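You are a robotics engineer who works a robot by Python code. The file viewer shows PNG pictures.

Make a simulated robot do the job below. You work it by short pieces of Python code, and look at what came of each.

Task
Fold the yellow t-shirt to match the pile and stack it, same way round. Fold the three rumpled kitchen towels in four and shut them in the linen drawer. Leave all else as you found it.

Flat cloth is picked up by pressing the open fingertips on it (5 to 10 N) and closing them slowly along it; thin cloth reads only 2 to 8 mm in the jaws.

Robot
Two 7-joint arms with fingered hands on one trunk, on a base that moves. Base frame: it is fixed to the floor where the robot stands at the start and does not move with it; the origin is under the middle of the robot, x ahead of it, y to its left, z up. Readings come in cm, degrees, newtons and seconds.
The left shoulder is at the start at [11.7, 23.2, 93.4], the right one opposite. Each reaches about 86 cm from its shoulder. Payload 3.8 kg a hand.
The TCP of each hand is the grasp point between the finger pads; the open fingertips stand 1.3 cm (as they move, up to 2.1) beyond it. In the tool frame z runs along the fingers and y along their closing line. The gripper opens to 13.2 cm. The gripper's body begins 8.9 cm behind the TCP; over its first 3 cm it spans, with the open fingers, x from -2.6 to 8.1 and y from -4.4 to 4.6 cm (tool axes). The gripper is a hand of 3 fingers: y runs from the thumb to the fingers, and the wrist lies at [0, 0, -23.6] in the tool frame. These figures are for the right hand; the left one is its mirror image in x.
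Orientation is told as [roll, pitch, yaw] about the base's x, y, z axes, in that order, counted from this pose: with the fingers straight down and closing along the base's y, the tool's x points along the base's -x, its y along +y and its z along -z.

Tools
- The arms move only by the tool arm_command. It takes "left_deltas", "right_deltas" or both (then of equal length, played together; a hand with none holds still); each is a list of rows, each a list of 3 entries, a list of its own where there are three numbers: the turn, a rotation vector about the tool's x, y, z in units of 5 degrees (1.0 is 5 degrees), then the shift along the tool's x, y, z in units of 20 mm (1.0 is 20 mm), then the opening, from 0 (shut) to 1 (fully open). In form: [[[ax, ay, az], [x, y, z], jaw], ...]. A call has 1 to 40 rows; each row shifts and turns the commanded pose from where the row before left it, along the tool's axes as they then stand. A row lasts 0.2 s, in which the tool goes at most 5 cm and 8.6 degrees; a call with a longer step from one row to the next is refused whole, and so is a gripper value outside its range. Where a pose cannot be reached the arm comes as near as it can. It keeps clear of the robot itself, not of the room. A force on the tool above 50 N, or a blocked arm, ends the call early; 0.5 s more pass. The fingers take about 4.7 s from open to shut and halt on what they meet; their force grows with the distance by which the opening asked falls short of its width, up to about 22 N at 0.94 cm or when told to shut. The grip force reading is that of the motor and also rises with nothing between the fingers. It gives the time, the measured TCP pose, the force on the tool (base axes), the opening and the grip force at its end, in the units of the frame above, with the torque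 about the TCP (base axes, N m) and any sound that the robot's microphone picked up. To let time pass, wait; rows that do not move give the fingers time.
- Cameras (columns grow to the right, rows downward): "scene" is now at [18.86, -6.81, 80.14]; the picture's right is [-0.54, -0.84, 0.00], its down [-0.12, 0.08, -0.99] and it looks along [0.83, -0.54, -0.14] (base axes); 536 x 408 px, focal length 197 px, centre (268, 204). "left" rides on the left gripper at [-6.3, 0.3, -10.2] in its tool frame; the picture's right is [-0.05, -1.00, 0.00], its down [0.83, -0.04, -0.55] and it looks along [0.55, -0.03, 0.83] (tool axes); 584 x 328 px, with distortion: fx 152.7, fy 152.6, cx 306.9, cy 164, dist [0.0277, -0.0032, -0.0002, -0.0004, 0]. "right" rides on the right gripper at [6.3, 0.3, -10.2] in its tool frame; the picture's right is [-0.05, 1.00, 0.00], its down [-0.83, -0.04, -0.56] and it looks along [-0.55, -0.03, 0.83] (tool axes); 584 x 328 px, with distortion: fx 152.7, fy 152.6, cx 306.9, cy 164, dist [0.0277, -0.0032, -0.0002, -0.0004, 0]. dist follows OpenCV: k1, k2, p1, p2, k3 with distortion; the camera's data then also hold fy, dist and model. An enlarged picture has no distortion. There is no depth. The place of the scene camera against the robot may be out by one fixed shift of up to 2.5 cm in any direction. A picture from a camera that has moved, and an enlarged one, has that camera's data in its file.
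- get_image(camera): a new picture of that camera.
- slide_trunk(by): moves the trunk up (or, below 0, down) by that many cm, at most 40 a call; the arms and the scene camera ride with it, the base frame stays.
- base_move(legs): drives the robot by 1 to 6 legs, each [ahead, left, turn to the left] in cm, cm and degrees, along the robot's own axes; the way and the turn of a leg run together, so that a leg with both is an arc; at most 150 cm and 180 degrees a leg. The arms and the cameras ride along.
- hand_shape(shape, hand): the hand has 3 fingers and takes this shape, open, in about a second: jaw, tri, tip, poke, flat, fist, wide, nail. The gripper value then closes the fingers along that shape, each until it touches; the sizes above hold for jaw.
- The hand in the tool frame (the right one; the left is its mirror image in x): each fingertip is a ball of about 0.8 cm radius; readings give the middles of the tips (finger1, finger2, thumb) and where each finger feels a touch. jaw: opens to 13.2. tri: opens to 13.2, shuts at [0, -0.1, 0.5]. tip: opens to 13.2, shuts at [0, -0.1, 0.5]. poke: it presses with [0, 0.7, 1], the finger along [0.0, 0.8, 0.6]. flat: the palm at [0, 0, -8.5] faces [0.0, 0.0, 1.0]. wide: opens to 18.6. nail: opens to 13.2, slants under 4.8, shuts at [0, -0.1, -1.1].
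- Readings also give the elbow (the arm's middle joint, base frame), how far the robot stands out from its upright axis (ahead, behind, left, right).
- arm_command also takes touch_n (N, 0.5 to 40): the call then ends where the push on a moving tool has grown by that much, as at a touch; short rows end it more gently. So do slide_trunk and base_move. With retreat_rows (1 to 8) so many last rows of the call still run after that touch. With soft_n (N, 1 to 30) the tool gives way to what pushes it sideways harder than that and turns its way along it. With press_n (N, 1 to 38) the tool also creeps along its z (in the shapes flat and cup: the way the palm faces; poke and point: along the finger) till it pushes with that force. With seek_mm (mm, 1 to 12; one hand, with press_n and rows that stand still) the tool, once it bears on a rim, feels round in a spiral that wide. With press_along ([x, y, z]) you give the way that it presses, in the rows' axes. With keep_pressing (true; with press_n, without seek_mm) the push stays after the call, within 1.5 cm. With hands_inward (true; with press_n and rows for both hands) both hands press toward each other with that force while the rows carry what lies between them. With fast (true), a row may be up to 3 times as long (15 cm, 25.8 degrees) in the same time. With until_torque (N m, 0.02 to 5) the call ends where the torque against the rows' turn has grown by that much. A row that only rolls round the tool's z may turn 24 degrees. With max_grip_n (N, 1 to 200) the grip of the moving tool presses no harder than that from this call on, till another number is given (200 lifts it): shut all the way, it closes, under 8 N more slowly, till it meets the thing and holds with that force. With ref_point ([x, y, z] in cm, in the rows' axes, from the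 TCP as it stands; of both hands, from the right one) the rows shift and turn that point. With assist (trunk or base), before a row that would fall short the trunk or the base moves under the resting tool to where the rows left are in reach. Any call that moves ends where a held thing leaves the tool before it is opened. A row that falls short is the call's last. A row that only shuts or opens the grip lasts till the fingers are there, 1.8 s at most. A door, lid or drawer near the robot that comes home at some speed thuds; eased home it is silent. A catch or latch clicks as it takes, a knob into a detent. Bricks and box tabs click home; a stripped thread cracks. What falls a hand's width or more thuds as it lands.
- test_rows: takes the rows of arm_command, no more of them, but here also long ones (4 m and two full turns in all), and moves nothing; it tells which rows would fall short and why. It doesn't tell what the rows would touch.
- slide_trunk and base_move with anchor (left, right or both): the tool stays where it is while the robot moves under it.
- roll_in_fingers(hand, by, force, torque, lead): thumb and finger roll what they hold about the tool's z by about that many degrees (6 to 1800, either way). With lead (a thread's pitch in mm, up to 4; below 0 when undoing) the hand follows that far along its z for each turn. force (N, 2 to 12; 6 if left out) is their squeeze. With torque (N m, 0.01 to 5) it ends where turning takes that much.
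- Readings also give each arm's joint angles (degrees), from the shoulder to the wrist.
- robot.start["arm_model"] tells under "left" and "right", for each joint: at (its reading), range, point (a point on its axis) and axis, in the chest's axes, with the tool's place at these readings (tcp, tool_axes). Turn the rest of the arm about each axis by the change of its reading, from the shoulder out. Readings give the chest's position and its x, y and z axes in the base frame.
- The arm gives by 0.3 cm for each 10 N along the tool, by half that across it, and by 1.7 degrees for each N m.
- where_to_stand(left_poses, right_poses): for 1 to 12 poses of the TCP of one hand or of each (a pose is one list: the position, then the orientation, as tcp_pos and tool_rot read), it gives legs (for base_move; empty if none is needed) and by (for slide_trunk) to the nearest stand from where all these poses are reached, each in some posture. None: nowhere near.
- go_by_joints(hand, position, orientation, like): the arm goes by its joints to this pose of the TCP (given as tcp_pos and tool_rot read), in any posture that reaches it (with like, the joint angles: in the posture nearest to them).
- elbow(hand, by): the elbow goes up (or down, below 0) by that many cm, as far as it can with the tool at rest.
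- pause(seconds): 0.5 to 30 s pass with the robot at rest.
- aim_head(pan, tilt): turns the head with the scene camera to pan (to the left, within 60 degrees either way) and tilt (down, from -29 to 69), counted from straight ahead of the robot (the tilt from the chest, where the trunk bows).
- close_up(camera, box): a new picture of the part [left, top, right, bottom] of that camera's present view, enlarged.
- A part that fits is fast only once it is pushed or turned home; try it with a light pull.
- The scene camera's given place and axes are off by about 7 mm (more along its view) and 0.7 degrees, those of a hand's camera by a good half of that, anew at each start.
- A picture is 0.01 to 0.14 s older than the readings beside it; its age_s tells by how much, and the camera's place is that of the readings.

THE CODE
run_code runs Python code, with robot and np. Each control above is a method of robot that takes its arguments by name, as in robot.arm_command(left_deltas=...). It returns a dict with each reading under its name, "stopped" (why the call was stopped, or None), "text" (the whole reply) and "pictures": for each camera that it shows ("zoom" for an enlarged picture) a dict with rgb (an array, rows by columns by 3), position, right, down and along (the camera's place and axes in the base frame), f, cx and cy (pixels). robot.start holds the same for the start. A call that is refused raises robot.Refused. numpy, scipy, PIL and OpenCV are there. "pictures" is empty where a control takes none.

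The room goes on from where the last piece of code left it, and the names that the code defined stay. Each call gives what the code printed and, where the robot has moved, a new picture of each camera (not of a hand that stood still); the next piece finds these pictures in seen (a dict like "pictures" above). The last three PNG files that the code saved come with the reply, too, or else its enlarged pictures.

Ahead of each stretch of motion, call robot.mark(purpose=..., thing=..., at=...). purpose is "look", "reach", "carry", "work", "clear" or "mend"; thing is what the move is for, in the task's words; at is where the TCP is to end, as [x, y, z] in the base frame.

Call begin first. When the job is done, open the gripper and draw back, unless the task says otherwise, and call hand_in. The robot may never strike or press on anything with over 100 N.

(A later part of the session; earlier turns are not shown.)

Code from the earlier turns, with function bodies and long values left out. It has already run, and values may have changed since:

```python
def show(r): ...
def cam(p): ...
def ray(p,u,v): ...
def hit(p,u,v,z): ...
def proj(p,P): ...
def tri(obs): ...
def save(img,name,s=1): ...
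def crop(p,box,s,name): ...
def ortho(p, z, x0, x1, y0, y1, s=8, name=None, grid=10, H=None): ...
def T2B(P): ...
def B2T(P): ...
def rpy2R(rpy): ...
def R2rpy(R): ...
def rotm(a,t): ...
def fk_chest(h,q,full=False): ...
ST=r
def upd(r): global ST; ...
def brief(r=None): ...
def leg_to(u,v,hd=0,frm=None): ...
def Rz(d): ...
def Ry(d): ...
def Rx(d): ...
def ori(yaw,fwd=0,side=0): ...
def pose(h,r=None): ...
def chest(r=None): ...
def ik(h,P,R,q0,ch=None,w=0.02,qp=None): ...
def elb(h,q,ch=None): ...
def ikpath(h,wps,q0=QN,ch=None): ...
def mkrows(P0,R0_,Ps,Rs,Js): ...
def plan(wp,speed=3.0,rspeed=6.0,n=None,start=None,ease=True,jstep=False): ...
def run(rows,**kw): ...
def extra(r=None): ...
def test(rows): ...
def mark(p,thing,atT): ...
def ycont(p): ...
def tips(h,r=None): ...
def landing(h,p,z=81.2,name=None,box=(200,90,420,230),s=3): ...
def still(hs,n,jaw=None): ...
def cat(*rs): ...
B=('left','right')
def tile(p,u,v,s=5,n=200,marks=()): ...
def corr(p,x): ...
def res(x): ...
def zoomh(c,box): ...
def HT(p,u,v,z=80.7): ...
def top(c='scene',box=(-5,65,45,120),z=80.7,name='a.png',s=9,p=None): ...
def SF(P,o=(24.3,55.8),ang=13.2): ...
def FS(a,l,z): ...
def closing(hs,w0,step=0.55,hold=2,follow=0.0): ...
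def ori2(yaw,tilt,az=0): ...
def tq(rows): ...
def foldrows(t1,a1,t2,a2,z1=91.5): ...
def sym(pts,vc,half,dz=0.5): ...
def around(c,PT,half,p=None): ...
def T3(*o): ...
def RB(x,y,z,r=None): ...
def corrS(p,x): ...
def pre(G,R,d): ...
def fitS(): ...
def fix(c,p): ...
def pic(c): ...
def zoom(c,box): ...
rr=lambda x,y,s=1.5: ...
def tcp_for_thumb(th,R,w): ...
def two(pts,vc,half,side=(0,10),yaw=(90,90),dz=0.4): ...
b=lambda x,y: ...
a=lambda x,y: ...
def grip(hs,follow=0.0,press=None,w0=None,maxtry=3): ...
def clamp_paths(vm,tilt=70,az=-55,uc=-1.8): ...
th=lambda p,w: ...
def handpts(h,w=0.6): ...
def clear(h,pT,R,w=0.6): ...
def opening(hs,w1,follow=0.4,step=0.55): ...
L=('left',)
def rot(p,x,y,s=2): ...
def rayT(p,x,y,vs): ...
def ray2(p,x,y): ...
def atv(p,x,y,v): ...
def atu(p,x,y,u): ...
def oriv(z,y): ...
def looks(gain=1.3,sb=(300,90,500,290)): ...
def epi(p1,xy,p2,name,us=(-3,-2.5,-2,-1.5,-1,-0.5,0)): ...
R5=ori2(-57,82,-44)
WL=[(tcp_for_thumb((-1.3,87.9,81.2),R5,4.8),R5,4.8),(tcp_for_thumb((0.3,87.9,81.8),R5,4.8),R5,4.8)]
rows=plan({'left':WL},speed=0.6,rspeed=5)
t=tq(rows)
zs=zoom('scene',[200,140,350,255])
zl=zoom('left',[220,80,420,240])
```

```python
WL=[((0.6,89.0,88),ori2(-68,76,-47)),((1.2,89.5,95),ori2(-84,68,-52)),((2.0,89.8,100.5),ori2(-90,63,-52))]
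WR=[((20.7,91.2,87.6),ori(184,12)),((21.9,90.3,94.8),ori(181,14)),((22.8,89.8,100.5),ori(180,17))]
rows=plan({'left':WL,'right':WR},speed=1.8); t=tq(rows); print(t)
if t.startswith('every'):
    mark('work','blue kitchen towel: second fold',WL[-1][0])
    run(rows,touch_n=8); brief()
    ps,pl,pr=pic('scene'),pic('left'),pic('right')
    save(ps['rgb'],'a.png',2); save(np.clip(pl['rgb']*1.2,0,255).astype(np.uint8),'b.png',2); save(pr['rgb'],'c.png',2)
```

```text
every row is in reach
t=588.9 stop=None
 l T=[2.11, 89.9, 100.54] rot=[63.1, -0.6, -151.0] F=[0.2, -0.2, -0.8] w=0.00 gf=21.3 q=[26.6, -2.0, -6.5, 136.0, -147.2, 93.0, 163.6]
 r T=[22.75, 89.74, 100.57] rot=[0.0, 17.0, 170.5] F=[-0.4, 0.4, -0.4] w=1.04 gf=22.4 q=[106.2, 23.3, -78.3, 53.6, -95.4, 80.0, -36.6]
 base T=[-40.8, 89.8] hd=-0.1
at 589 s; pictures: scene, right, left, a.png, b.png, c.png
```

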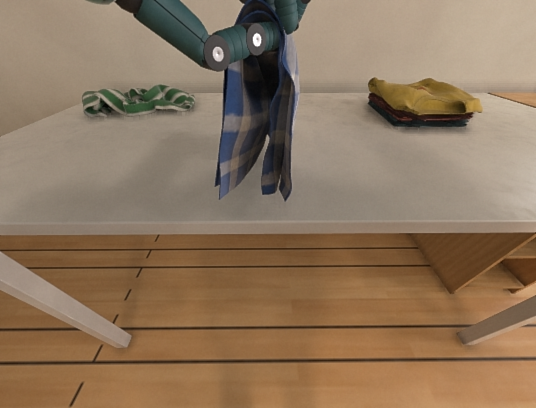

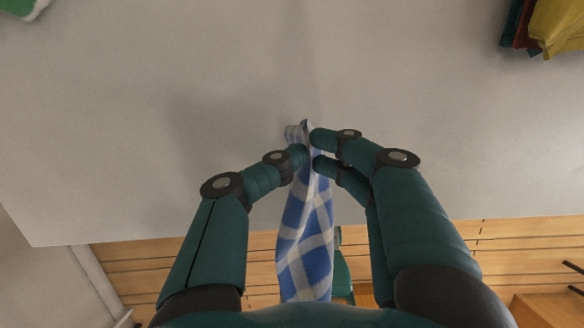

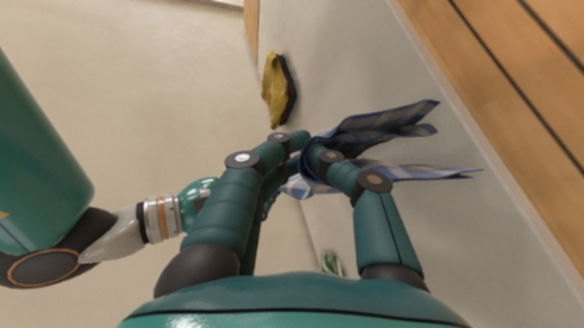

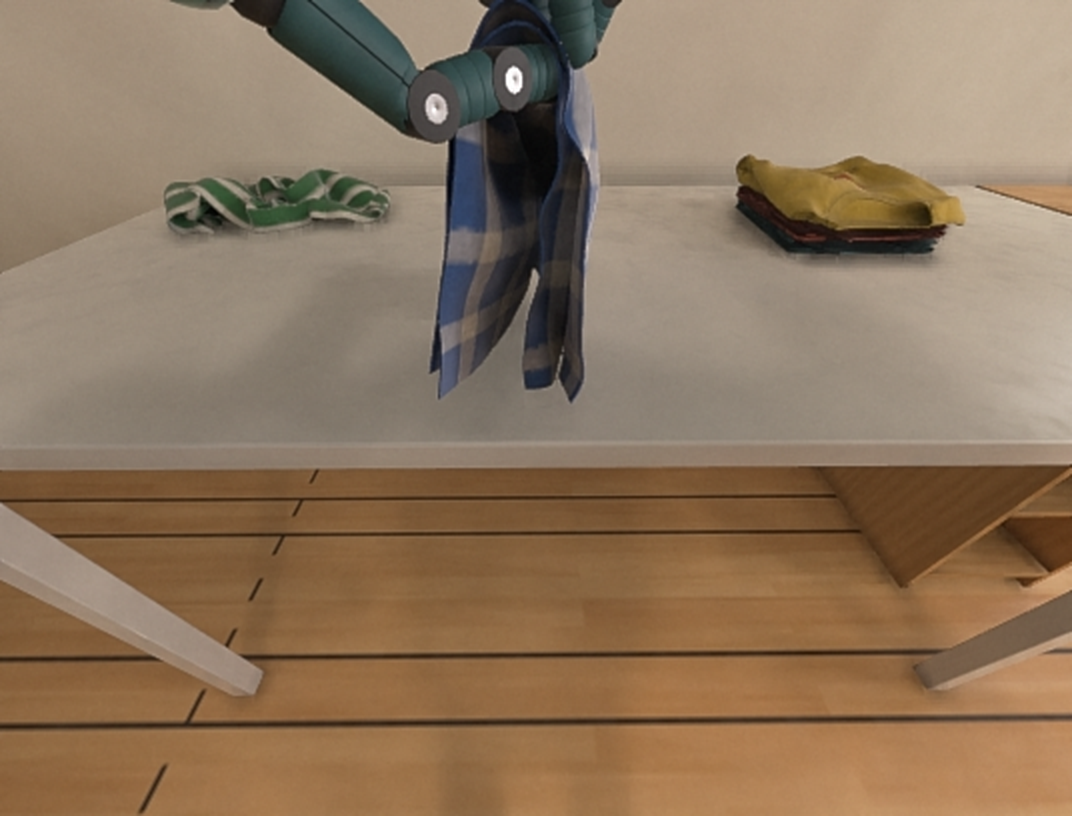

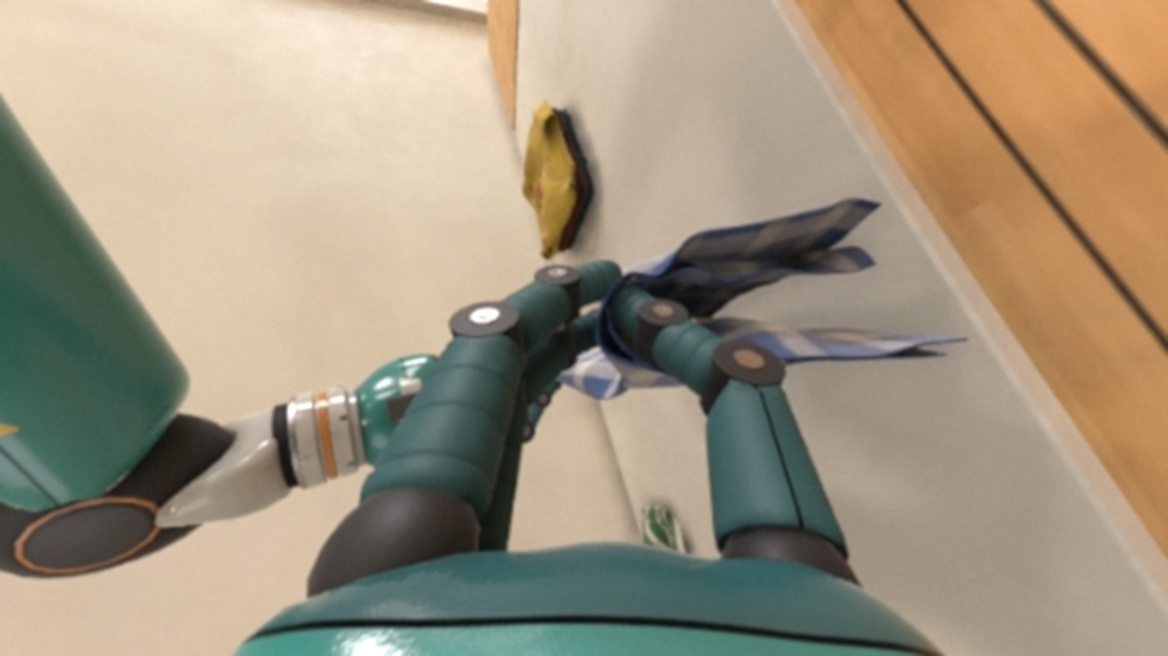

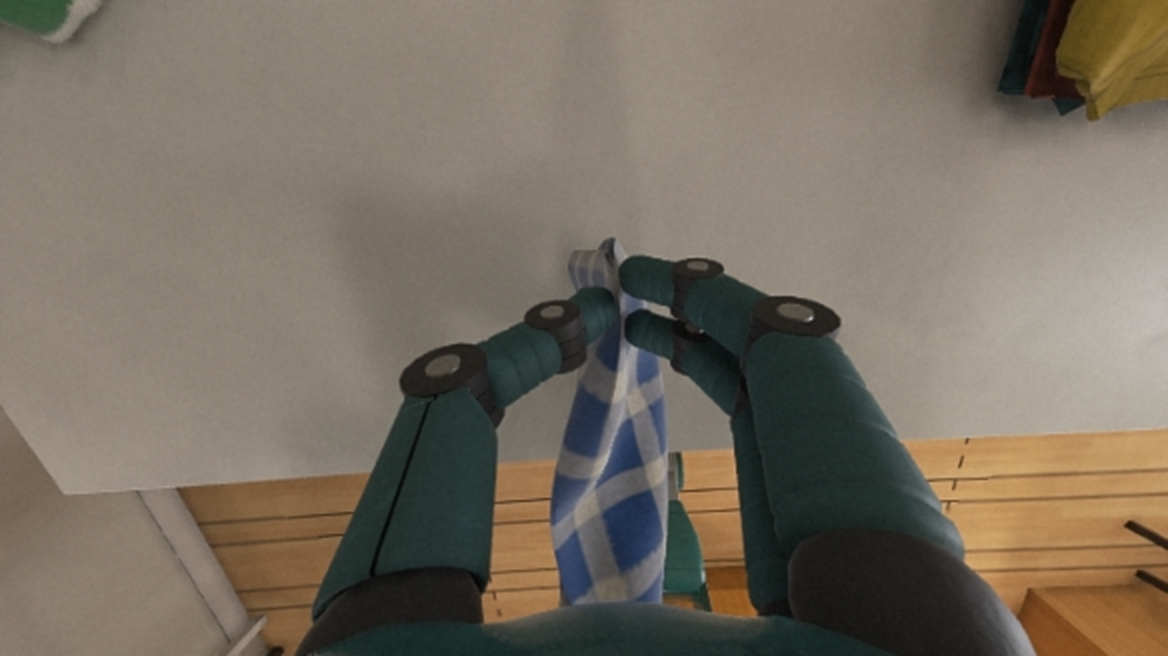

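```python
print(T3((ps,440/2,398/2),(pl,965/2,340/2)),T3((ps,432/2,373/2),(pl,945/2,353/2)),T3((ps,572/2,402/2),(pl,880/2,205/2)),T3((ps,530/2,389/2),(pl,874/2,263/2)))
mark('carry','blue kitchen towel to the linen drawer',(-2.2,-11,100.5))
upd(robot.base_move(legs=[leg_to(-45,-11)]))
upd(robot.aim_head(pan=-8,tilt=58)); brief()
ps2,pl2,pr2=pic('scene'),pic('left'),pic('right')
save(ps2['rgb'],'a.png',2); save(pl2['rgb'],'b.png',2); save(pr2['rgb'],'c.png',2)
```

```text
(array([-1. , 95.8, 85. ]), [0.06, 0.06]) (array([-0.8, 96. , 86.7]), [0.05, 0.05]) (array([-0.7, 87.9, 84.5]), [0.0, 0.0]) (array([ 1. , 90.5, 84.1]), [0.07, 0.07])
t=599.2 stop=None
 l T=[-2.49, -10.57, 100.51] rot=[63.1, -0.6, -151.1] F=[0.2, -0.3, -0.7] w=0.00 gf=21.8 q=[26.6, -2.0, -6.5, 136.0, -147.3, 92.9, 163.6]
 r T=[18.15, -10.78, 100.53] rot=[0.0, 17.0, 170.3] F=[-0.2, 0.3, -0.4] w=1.04 gf=21.8 q=[106.2, 23.3, -78.3, 53.6, -95.4, 79.9, -36.6]
 base T=[-44.9, -10.8] hd=-0.3
at 599 s; pictures: scene, right, left, a.png, b.png, c.png
```

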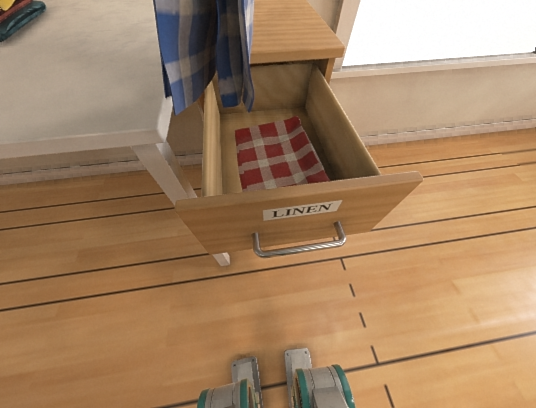

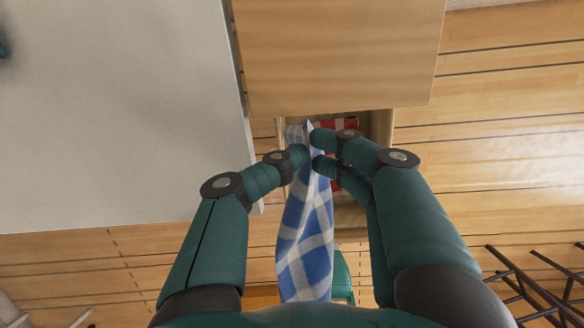

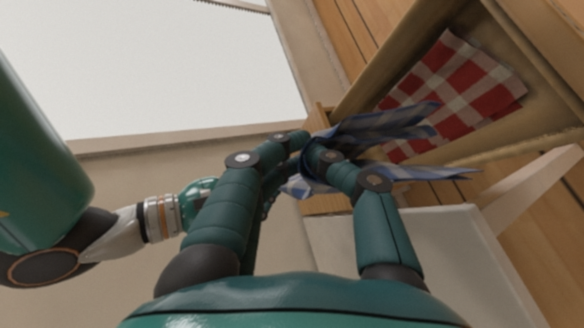

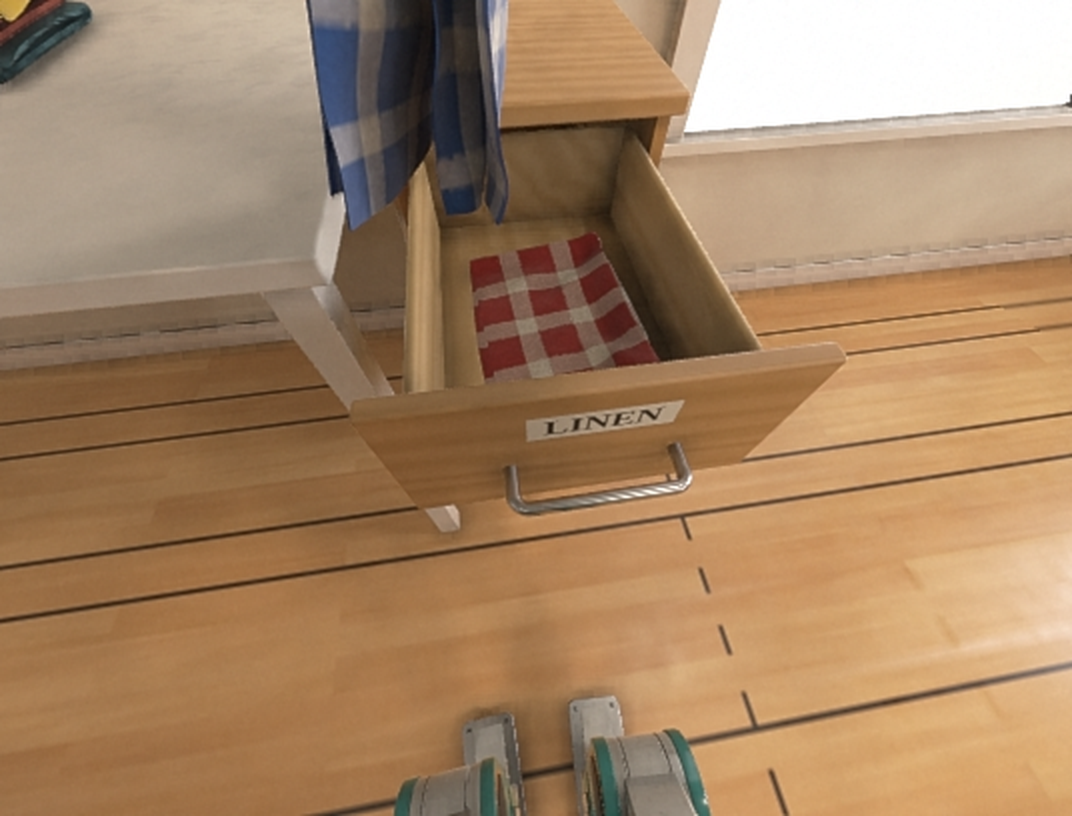

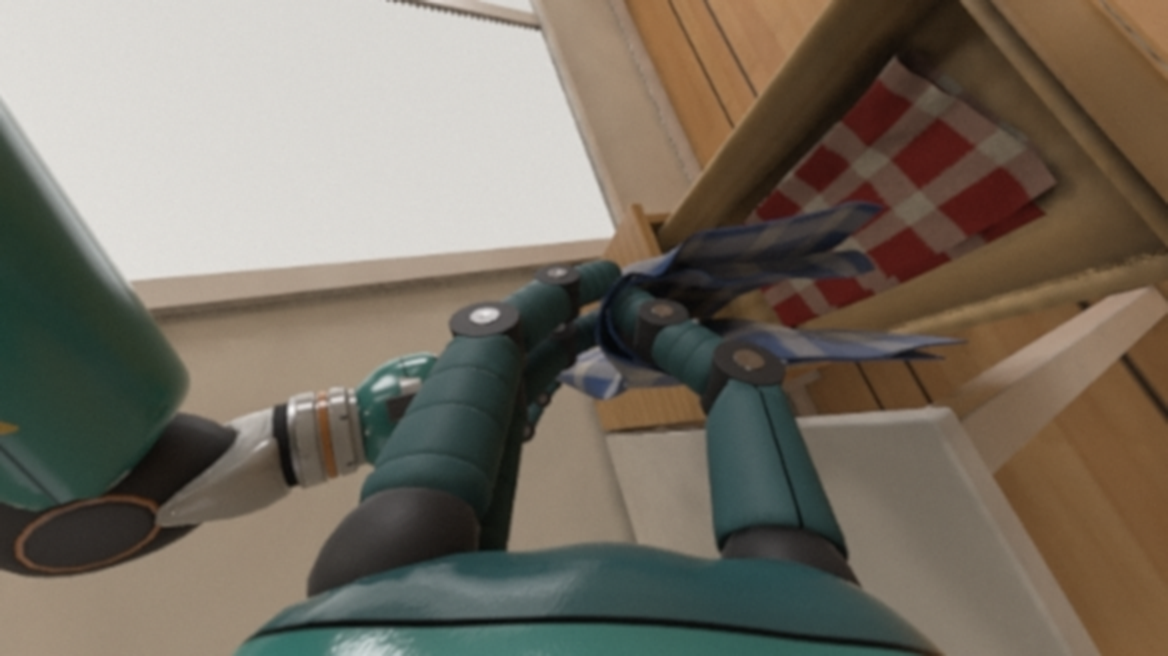

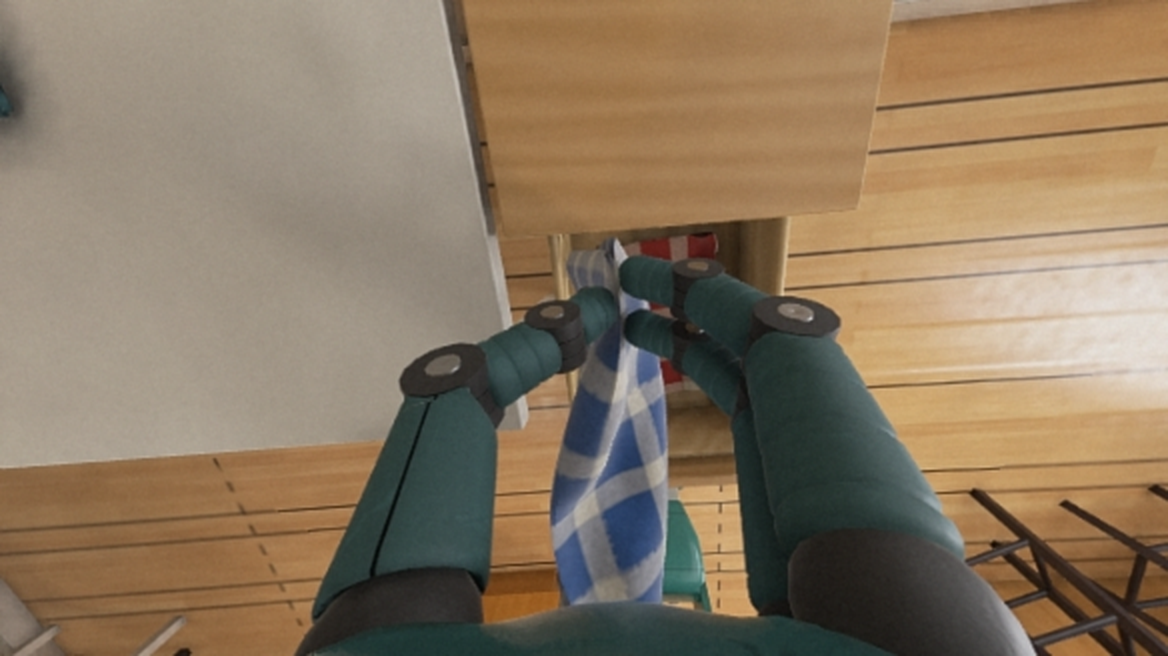

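```python
print('cab top',HT(pr2,497/2,234/2,80.5),HT(pr2,859/2,208/2,80.5),'before [21.29 -0.39] [21.62 -32.97]')
print('rims',HT(pr2,550/2,236/2,75),HT(pr2,566/2,235/2,75),HT(pr2,789/2,217/2,75),'before -3.4 -5.0 -29.5')
print('panel',HT(ps2,352/2,419/2,77.5),HT(ps2,353/2,402/2,77.5),HT(ps2,834/2,343/2,77.5),HT(ps2,847/2,357/2,77.5),'before [-12.37 -2.49] [-11.08 -2.45] [-10.8 -33.45] [-12.1 -33.7]')
print('red',HT(ps2,471/2,259/2,64),HT(ps2,598/2,235/2,65))
```

```text
cab top [21.44  0.27 80.5 ] [ 21.54 -32.98  80.5 ] before [21.29 -0.39] [21.62 -32.97]
rims [21.03 -3.54 75.  ] [21.03 -5.34 75.  ] [ 21.32 -29.76  75.  ] before -3.4 -5.0 -29.5
panel [-12.43  -2.59  77.5 ] [-11.23  -2.52  77.5 ] [-10.86 -33.56  77.5 ] [-12.09 -33.75  77.5 ] before [-12.37 -2.49] [-11.08 -2.45] [-10.8 -33.45] [-12.1 -33.7]
red [19.04 -9.25 64.  ] [ 20.32 -26.32  65.  ]
at 599 s; pictures: none, as the robot has not moved
```

```python
WL=[((-2.4,-14,95),ori2(-90,61,-54)),((-2.6,-13.5,87),ori2(-90,60,-56)),((-3.0,-8.5,83.2),ori2(-90,58,-56)),((-3.1,-5.3,81.6),ori2(-90,57,-56))]
WR=[((18.3,-14,95),ori(180,20)),((18.1,-13.5,87),ori(180,23)),((17.7,-8.5,83.2),ori(180,24)),((17.6,-5.3,81.6),ori(180,25))]
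for l_,r_ in zip(WL,WR): print(clear('left',*l_),clear('right',*r_))
rows=plan({'left':WL,'right':WR},speed=1.9); t=tq(rows); print(t)
if t.startswith('every'):
    mark('carry','blue kitchen towel into the linen drawer',WL[-1][0])
    run(rows); brief()
    ps2,pl2,pr2=pic('scene'),pic('left'),pic('right')
    z=zoom('scene',[130,20,400,240]); save(z['rgb'],'a.png',2); save(np.clip(pl2['rgb']*1.3,0,255).astype(np.uint8),'b.png',2)
```

```text
{} {}
{} {}
{} {'cab': 2.7}
{} {'cab': 1.8}
every row is in reach
t=602.7 stop=None
 l T=[-3.11, -5.3, 81.6] rot=[57.2, 0.0, -155.3] F=[0.3, -0.3, -0.7] w=0.00 gf=21.9 q=[8.0, 8.5, -7.2, 118.5, -134.6, 69.7, 139.4]
 r T=[17.57, -5.33, 81.59] rot=[0.1, 25.0, 170.8] F=[0.0, 0.2, 0.1] w=1.04 gf=21.2 q=[92.0, 9.1, -87.6, 46.9, -112.9, 60.5, -24.3]
 base T=[-44.9, -10.8] hd=-0.3
at 603 s; pictures: scene, right, left, a.png, b.png
```

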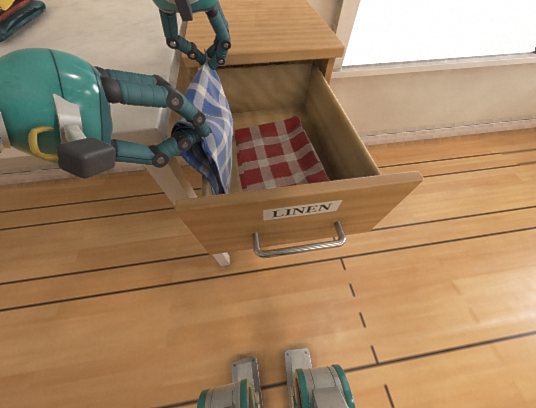

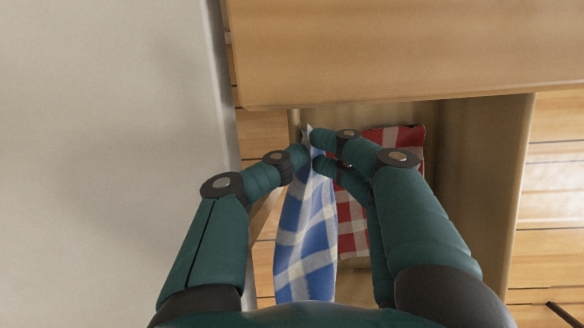

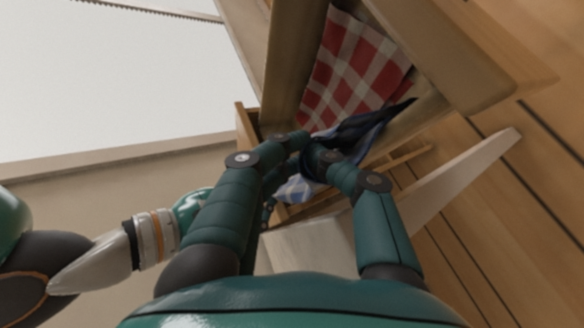

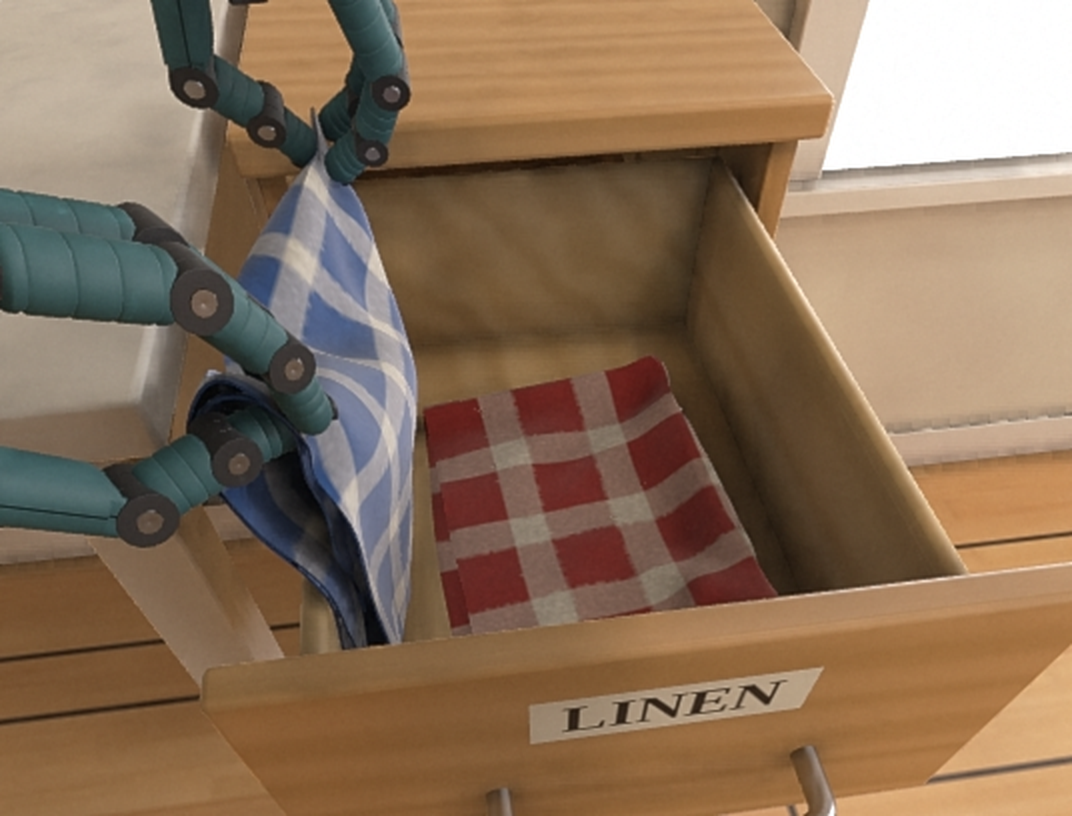

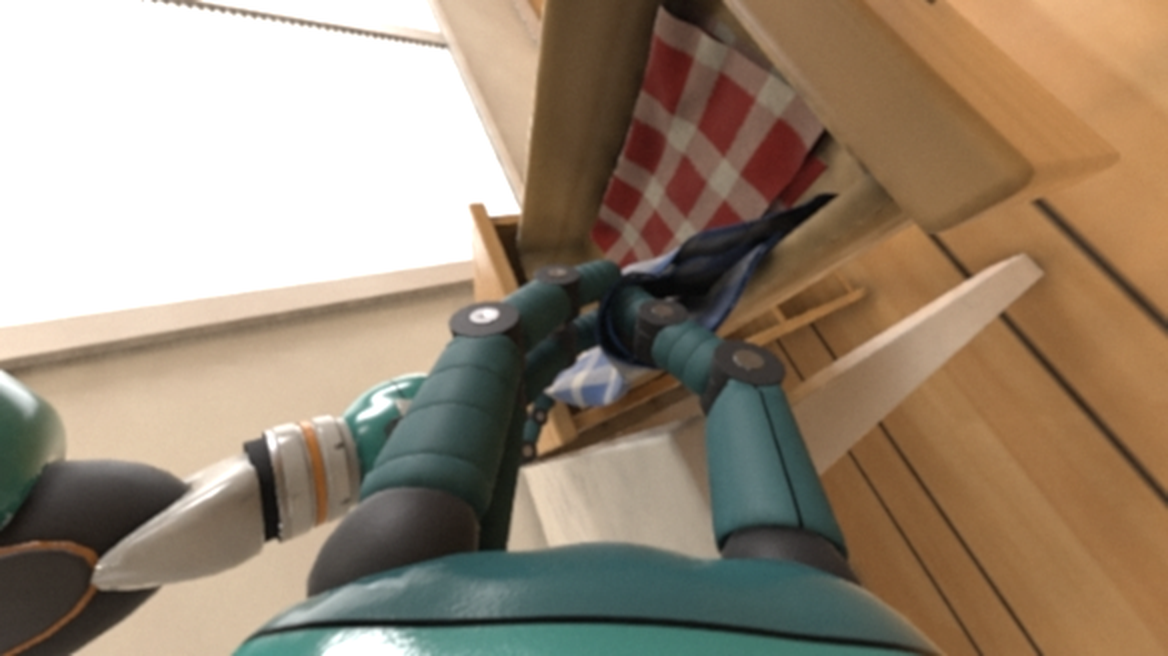

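```python
Rl=ori(200,-4,-22)
WL=[((-3.0,-6.0,78.7),ori2(-90,50,-57)),((-2.6,-11.3,76.0),ori2(-90,36,-60)),((-2.2,-17.5,73.2),ori2(-90,24,-63)),((-1.7,-22.5,71),ori(203,2,-20)),((-1.5,-25.2,67.8),Rl)]
WR=[((17.7,-6.0,78.5),ori(180,27)),((18.0,-11.3,75.2),ori(180,30)),((18.4,-17.5,71.4),ori(180,33)),((18.7,-22,69),ori(180,34)),((19.0,-24.4,67.4),ori(180,35))]
rows=plan({'left':WL,'right':WR},speed=1.5,rspeed=4)
t=tq(rows); print(t)
for l_,r_ in zip(WL,WR): print(clear('left',*l_),clear('right',*r_))
if t.startswith('every'):
    mark('carry','blue kitchen towel: lay it in the drawer',WL[-1][0])
    run(rows,touch_n=10); brief()
    ps2,pl2,pr2=pic('scene'),pic('left'),pic('right')
    z=zoom('left',[220,60,500,280]); save(np.clip(z['rgb']*1.6,0,255).astype(np.uint8),'b.png',2); save(np.clip(pr2['rgb']*1.3,0,255).astype(np.uint8),'c.png',2)
```

```text
every row is in reach
{'front': 2.7, 'lwall': 1.6} {'lwall': 2.1, 'cab': 1.5, 'table': 2.0}
{'front': 2.6, 'lwall': 1.1} {'lwall': 2.6, 'cab': 1.9}
{} {'cab': 2.8}
{'front': 2.0} {'rwall': 2.9, 'cab': 1.3}
{'front': 0.5, 'rwall': 1.0} {'rwall': 0.5, 'floor': 2.7, 'cab': 1.1}
t=615.0 stop=None
 l T=[-1.49, -25.13, 67.77] rot=[19.5, -11.1, -171.1] F=[0.0, -0.1, -0.4] w=0.00 gf=22.1 q=[51.6, -7.8, -30.7, 51.5, -144.5, 75.4, 150.4]
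 r T=[18.97, -24.33, 67.36] rot=[-0.2, 34.9, 170.9] F=[-0.2, 0.6, -0.2] w=1.04 gf=22.0 q=[74.4, 26.9, -97.7, 55.9, -137.8, 36.6, -9.9]
 base T=[-44.9, -10.8] hd=-0.3
at 615 s; pictures: scene, right, left, b.png, c.png
```

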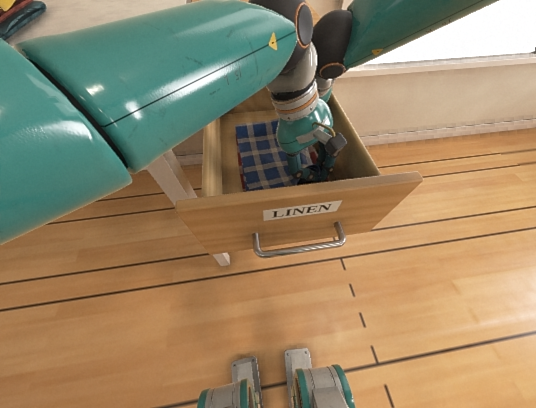

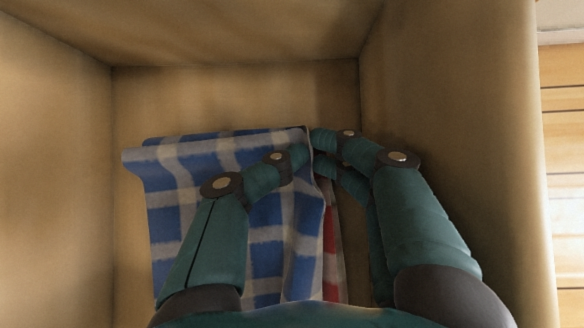

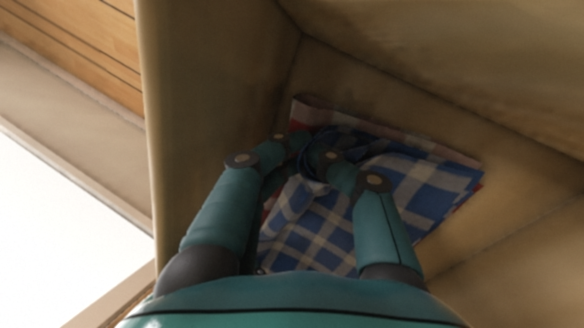

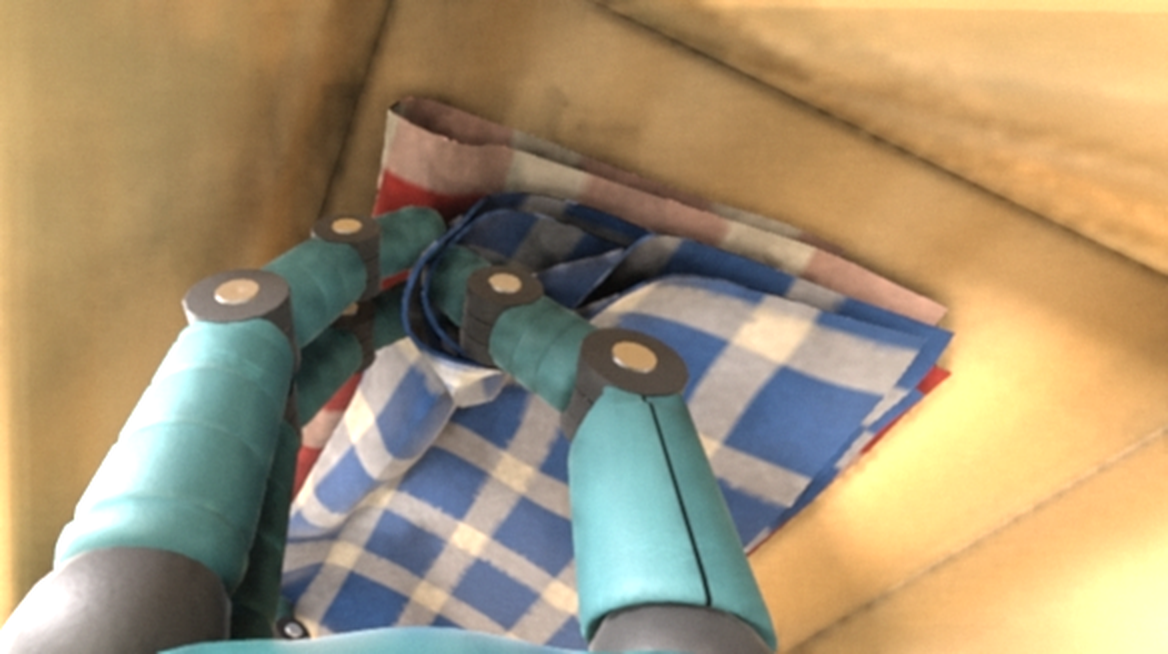

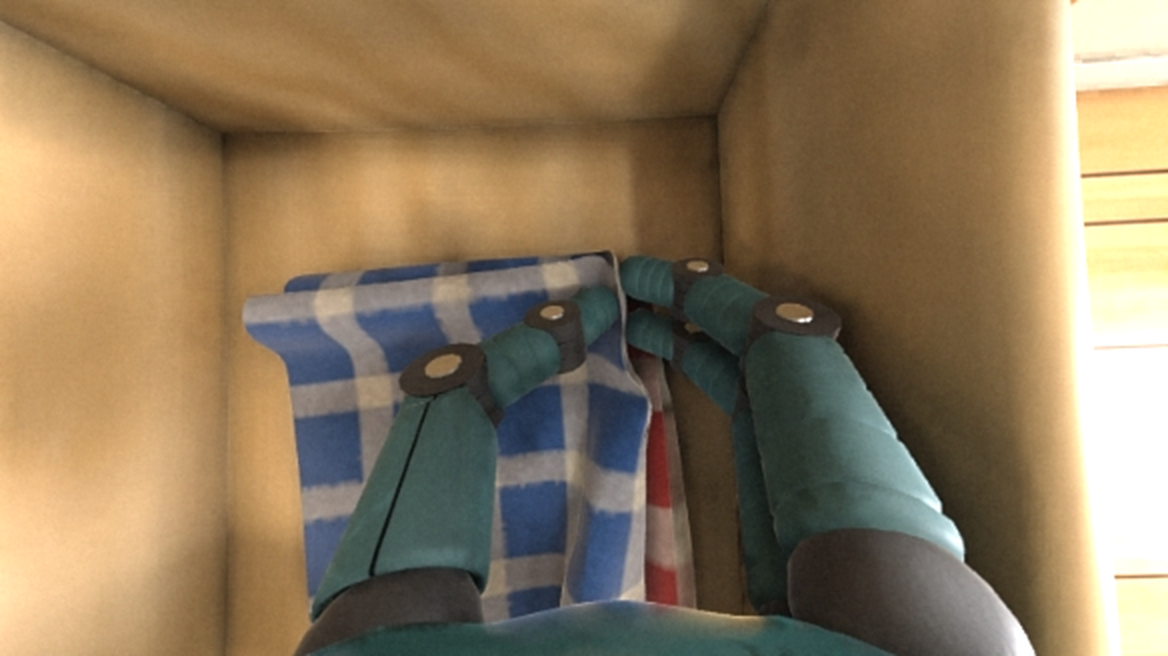

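```python
mark('clear','blue kitchen towel',(-4.5,-19,82))
run(opening(B,4.2,follow={'left':0.35,'right':0.3}))
z=zoom('left',[220,60,500,280]); save(np.clip(z['rgb']*1.6,0,255).astype(np.uint8),'c.png',2)
WL=[((-3.1,-24.2,68.4),ori(200,-11,-22)),((-4.8,-24,72.2),ori(198,-10,-22)),((-4.5,-19,82),ori(185,0,-22))]
WR=[((18.3,-23.2,69),ori(180,33)),((17,-23.2,73),ori(180,30,2)),((14,-23,82),ori(180,18,10))]
for l_,r_ in zip(WL,WR): print(clear('left',*l_,4.2),clear('right',*r_,4.2))
rows=plan({'left':WL,'right':WR},speed=1.8,rspeed=4)
t=tq(rows); print(t)
if t.startswith('every'):
    run(rows); brief()
    z=zoom('right',[215,75,385,245]); save(np.clip(z['rgb']*1.4,0,255).astype(np.uint8),'a.png',2)
    z=zoom('left',[260,80,420,230]); save(np.clip(z['rgb']*1.6,0,255).astype(np.uint8),'b.png',2)
```

```text
{'front': 1.0, 'rwall': 0.8} {'rwall': 0.6, 'cab': 1.5}
{'front': 2.4, 'rwall': 1.0} {'rwall': 0.5}
{} {}
every row is in reach
t=620.2 stop=None
 l T=[-4.46, -18.99, 82.08] rot=[21.7, -2.1, 175.5] F=[0.0, -0.1, -0.5] w=4.03 gf=0.0 q=[46.4, 4.2, -31.2, 95.0, -140.7, 101.5, 152.1]
 r T=[13.96, -22.9, 82.0] rot=[-10.2, 18.1, 169.1] F=[0.0, 0.3, -0.3] w=4.18 gf=0.0 q=[87.4, 45.7, -90.5, 81.5, -101.9, 49.6, -29.9]
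 base T=[-44.9, -10.8] hd=-0.3
at 620 s; pictures: scene, right, left, c.png, a.png, b.png
```

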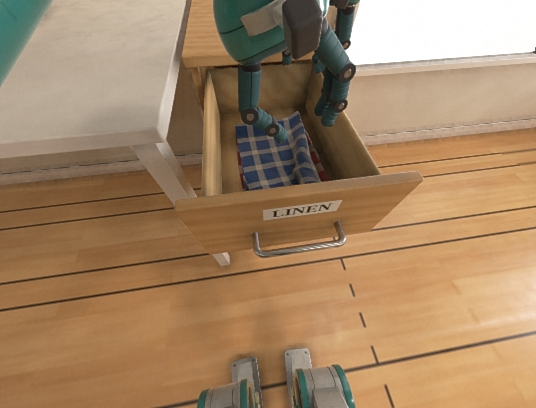

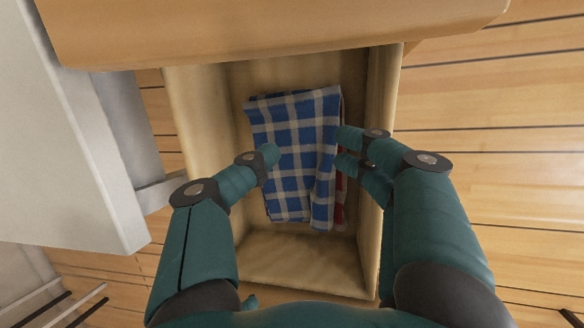

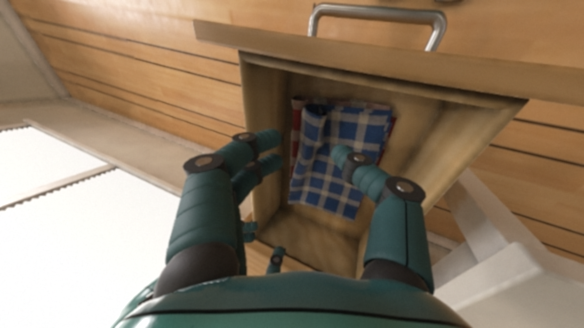

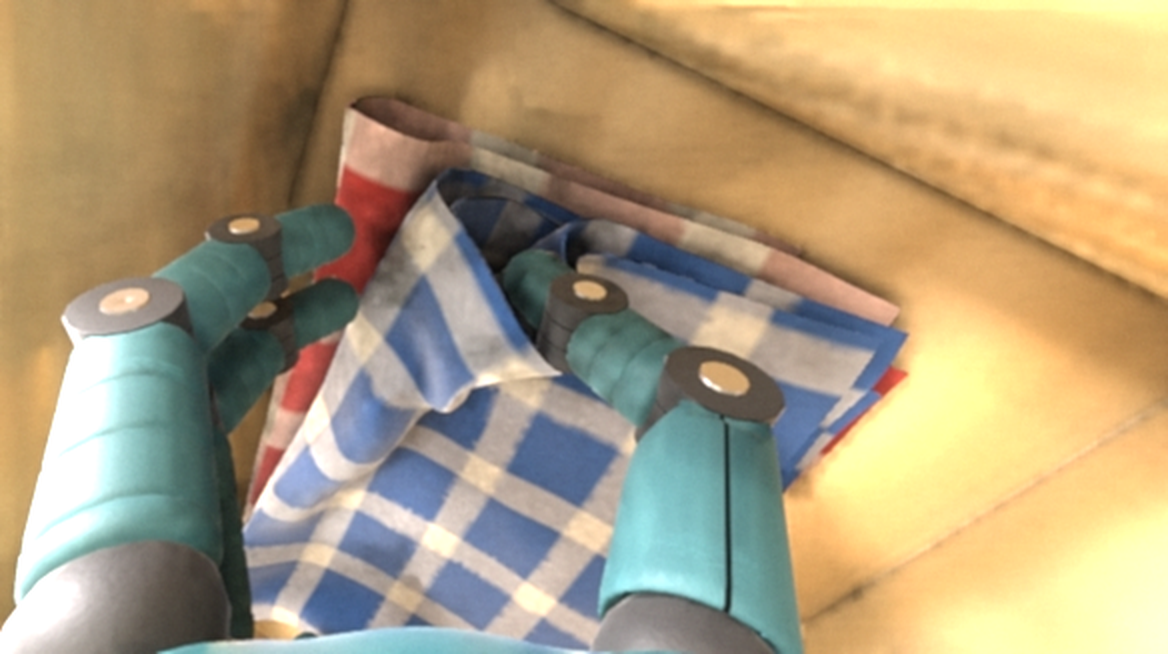

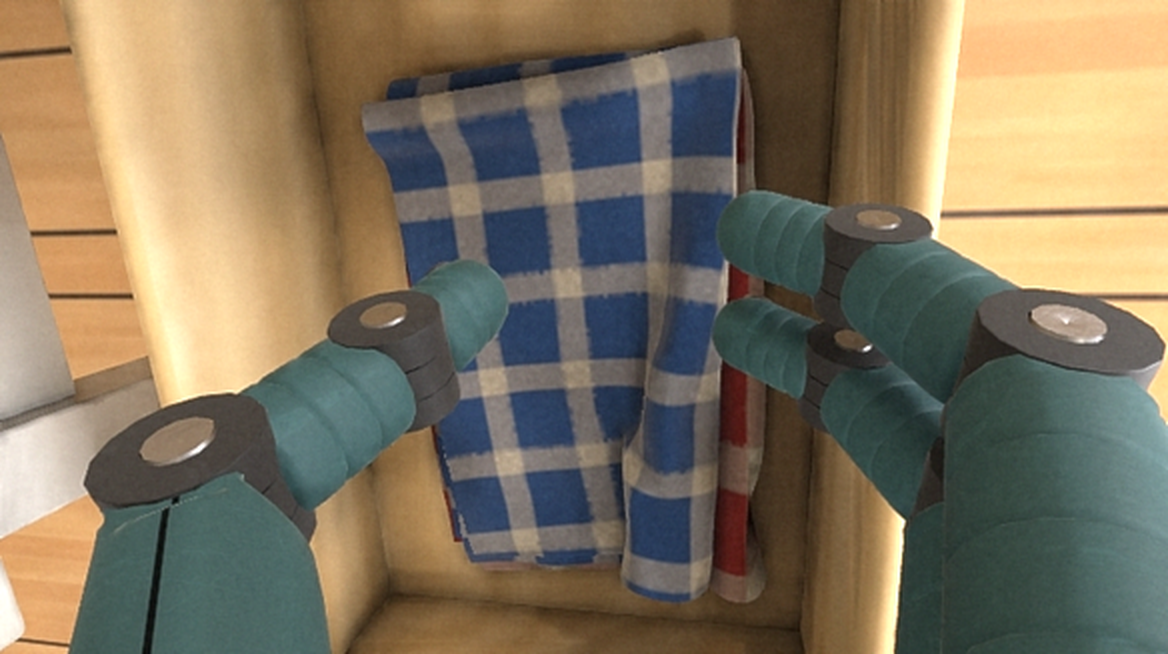

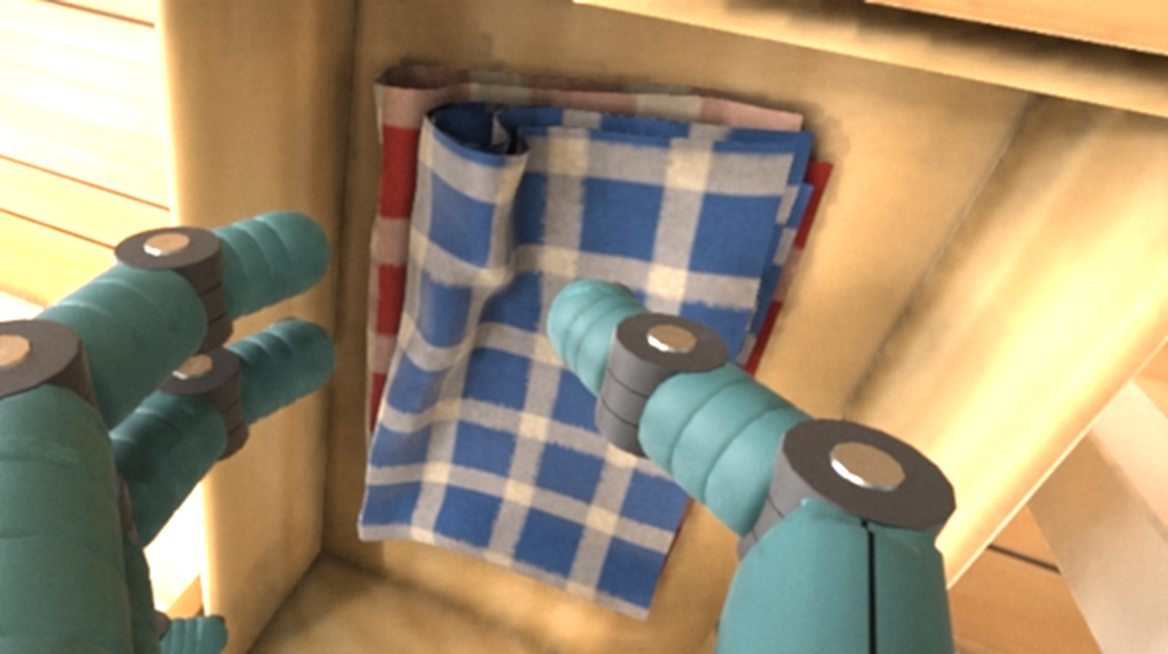

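```python
zr=zoom('right',[215,75,385,245]); zl=zoom('left',[260,80,420,230])
print('roll top near',T3((zr,665/2,600/2),(zl,470/2,152/2)),'left lip',T3((zr,622/2,582/2),(zl,527/2,150/2)),'right',T3((zr,708/2,590/2),(zl,428/2,117/2)))
print('roll at 1st stripe',T3((zr,632/2,468/2),(zl,492/2,280/2)))
print('flat',T3((zr,603/2,540/2),(zl,567/2,160/2)),T3((zr,525/2,540/2),(zl,690/2,170/2)),'far corner',T3((zr,738/2,40/2),(zl,361/2,535/2)))
ortho(pic('right'),65,-10,30,-32,-3,s=18,name='a.png',H=T2B,grid=5);
```

```text
roll top near (array([ -3.4, -23. ,  68.3]), [0.38, 0.38]) left lip (array([ -3.6, -20.9,  67.1]), [0.6, 0.6]) right (array([ -3.8, -25.2,  66.9]), [0.58, 0.58])
roll at 1st stripe (array([  2.4, -21.4,  66.4]), [0.55, 0.55])
flat (array([ -3. , -19.6,  64.8]), [0.72, 0.72]) (array([ -3.7, -15. ,  64.3]), [0.66, 0.66]) far corner (array([ 20.9, -25.8,  67.1]), [0.48, 0.48])
at 620 s; pictures: a.png
```

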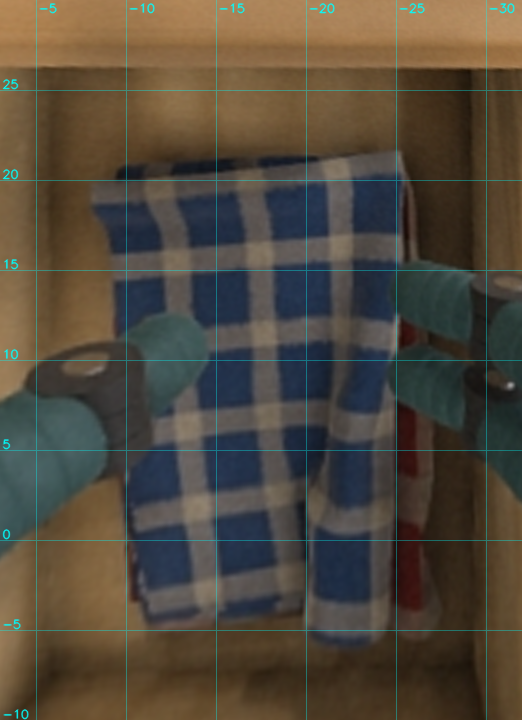

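```python
Rl=ori(198,-4,-20)
WL=[((-1.8,-17.8,76),ori(194,-3,-20),0.4),((-1.1,-17.6,70.5),Rl,0.4),((-1.0,-18.2,67.9),Rl,0.4)]
WR=[((12,-26,90),ori(178,14,10),4.6),((7,-29,97),ori(172,10,10),4.6),((3,-31,101),ori(168,8,10),4.6)]
for w in WL: print(clear('left',w[0],w[1],2))
rows=plan({'left':WL,'right':WR},speed=2.2,rspeed=4); t=tq(rows); print(t)
if t.startswith('every'):
    mark('work','blue kitchen towel: smooth the crease',(-1,-25.3,67.7))
    run(rows); brief()
    rows=plan({'left':[((-1.0,-25.3,67.7),Rl,0.4)]},speed=1.0); print(tq(rows),clear('left',(-1,-25.3,67.7),Rl))
    run(rows,touch_n=6); brief()
    z=zoom('left',[220,60,500,280]); save(np.clip(z['rgb']*1.6,0,255).astype(np.uint8),'c.png',2)
```

```text
{}
{'front': 2.5}
{'front': 0.9}
every row is in reach
t=623.2 stop=None
 l T=[-0.96, -18.3, 67.87] rot=[18.3, -9.7, -173.1] F=[0.1, -0.1, -0.2] w=0.40 gf=0.1 q=[46.4, 0.6, -30.9, 64.0, -142.7, 81.8, 147.5]
 r T=[3.1, -31.0, 101.0] rot=[-11.3, 5.4, 158.2] F=[-0.3, 0.3, -0.1] w=4.54 gf=0.1 q=[100.8, 73.2, -81.9, 106.6, -77.7, 71.9, -24.0]
 base T=[-44.9, -10.8] hd=-0.3
every row is in reach {'front': 0.9, 'rwall': 0.7}
t=626.6 stop=None
 l T=[-1.01, -25.32, 67.72] rot=[17.8, -9.9, -172.6] F=[0.0, 0.0, -0.4] w=0.36 gf=0.2 q=[54.6, -8.4, -32.0, 48.0, -144.0, 75.2, 149.7]
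 r T=[3.12, -30.97, 101.09] rot=[-11.2, 5.4, 158.2] F=[-0.1, 0.1, -0.1] w=4.54 gf=0.1 q=[100.8, 73.1, -81.8, 106.6, -77.6, 72.1, -24.1]
 base T=[-44.9, -10.8] hd=-0.3
at 627 s; pictures: scene, right, left, c.png
```

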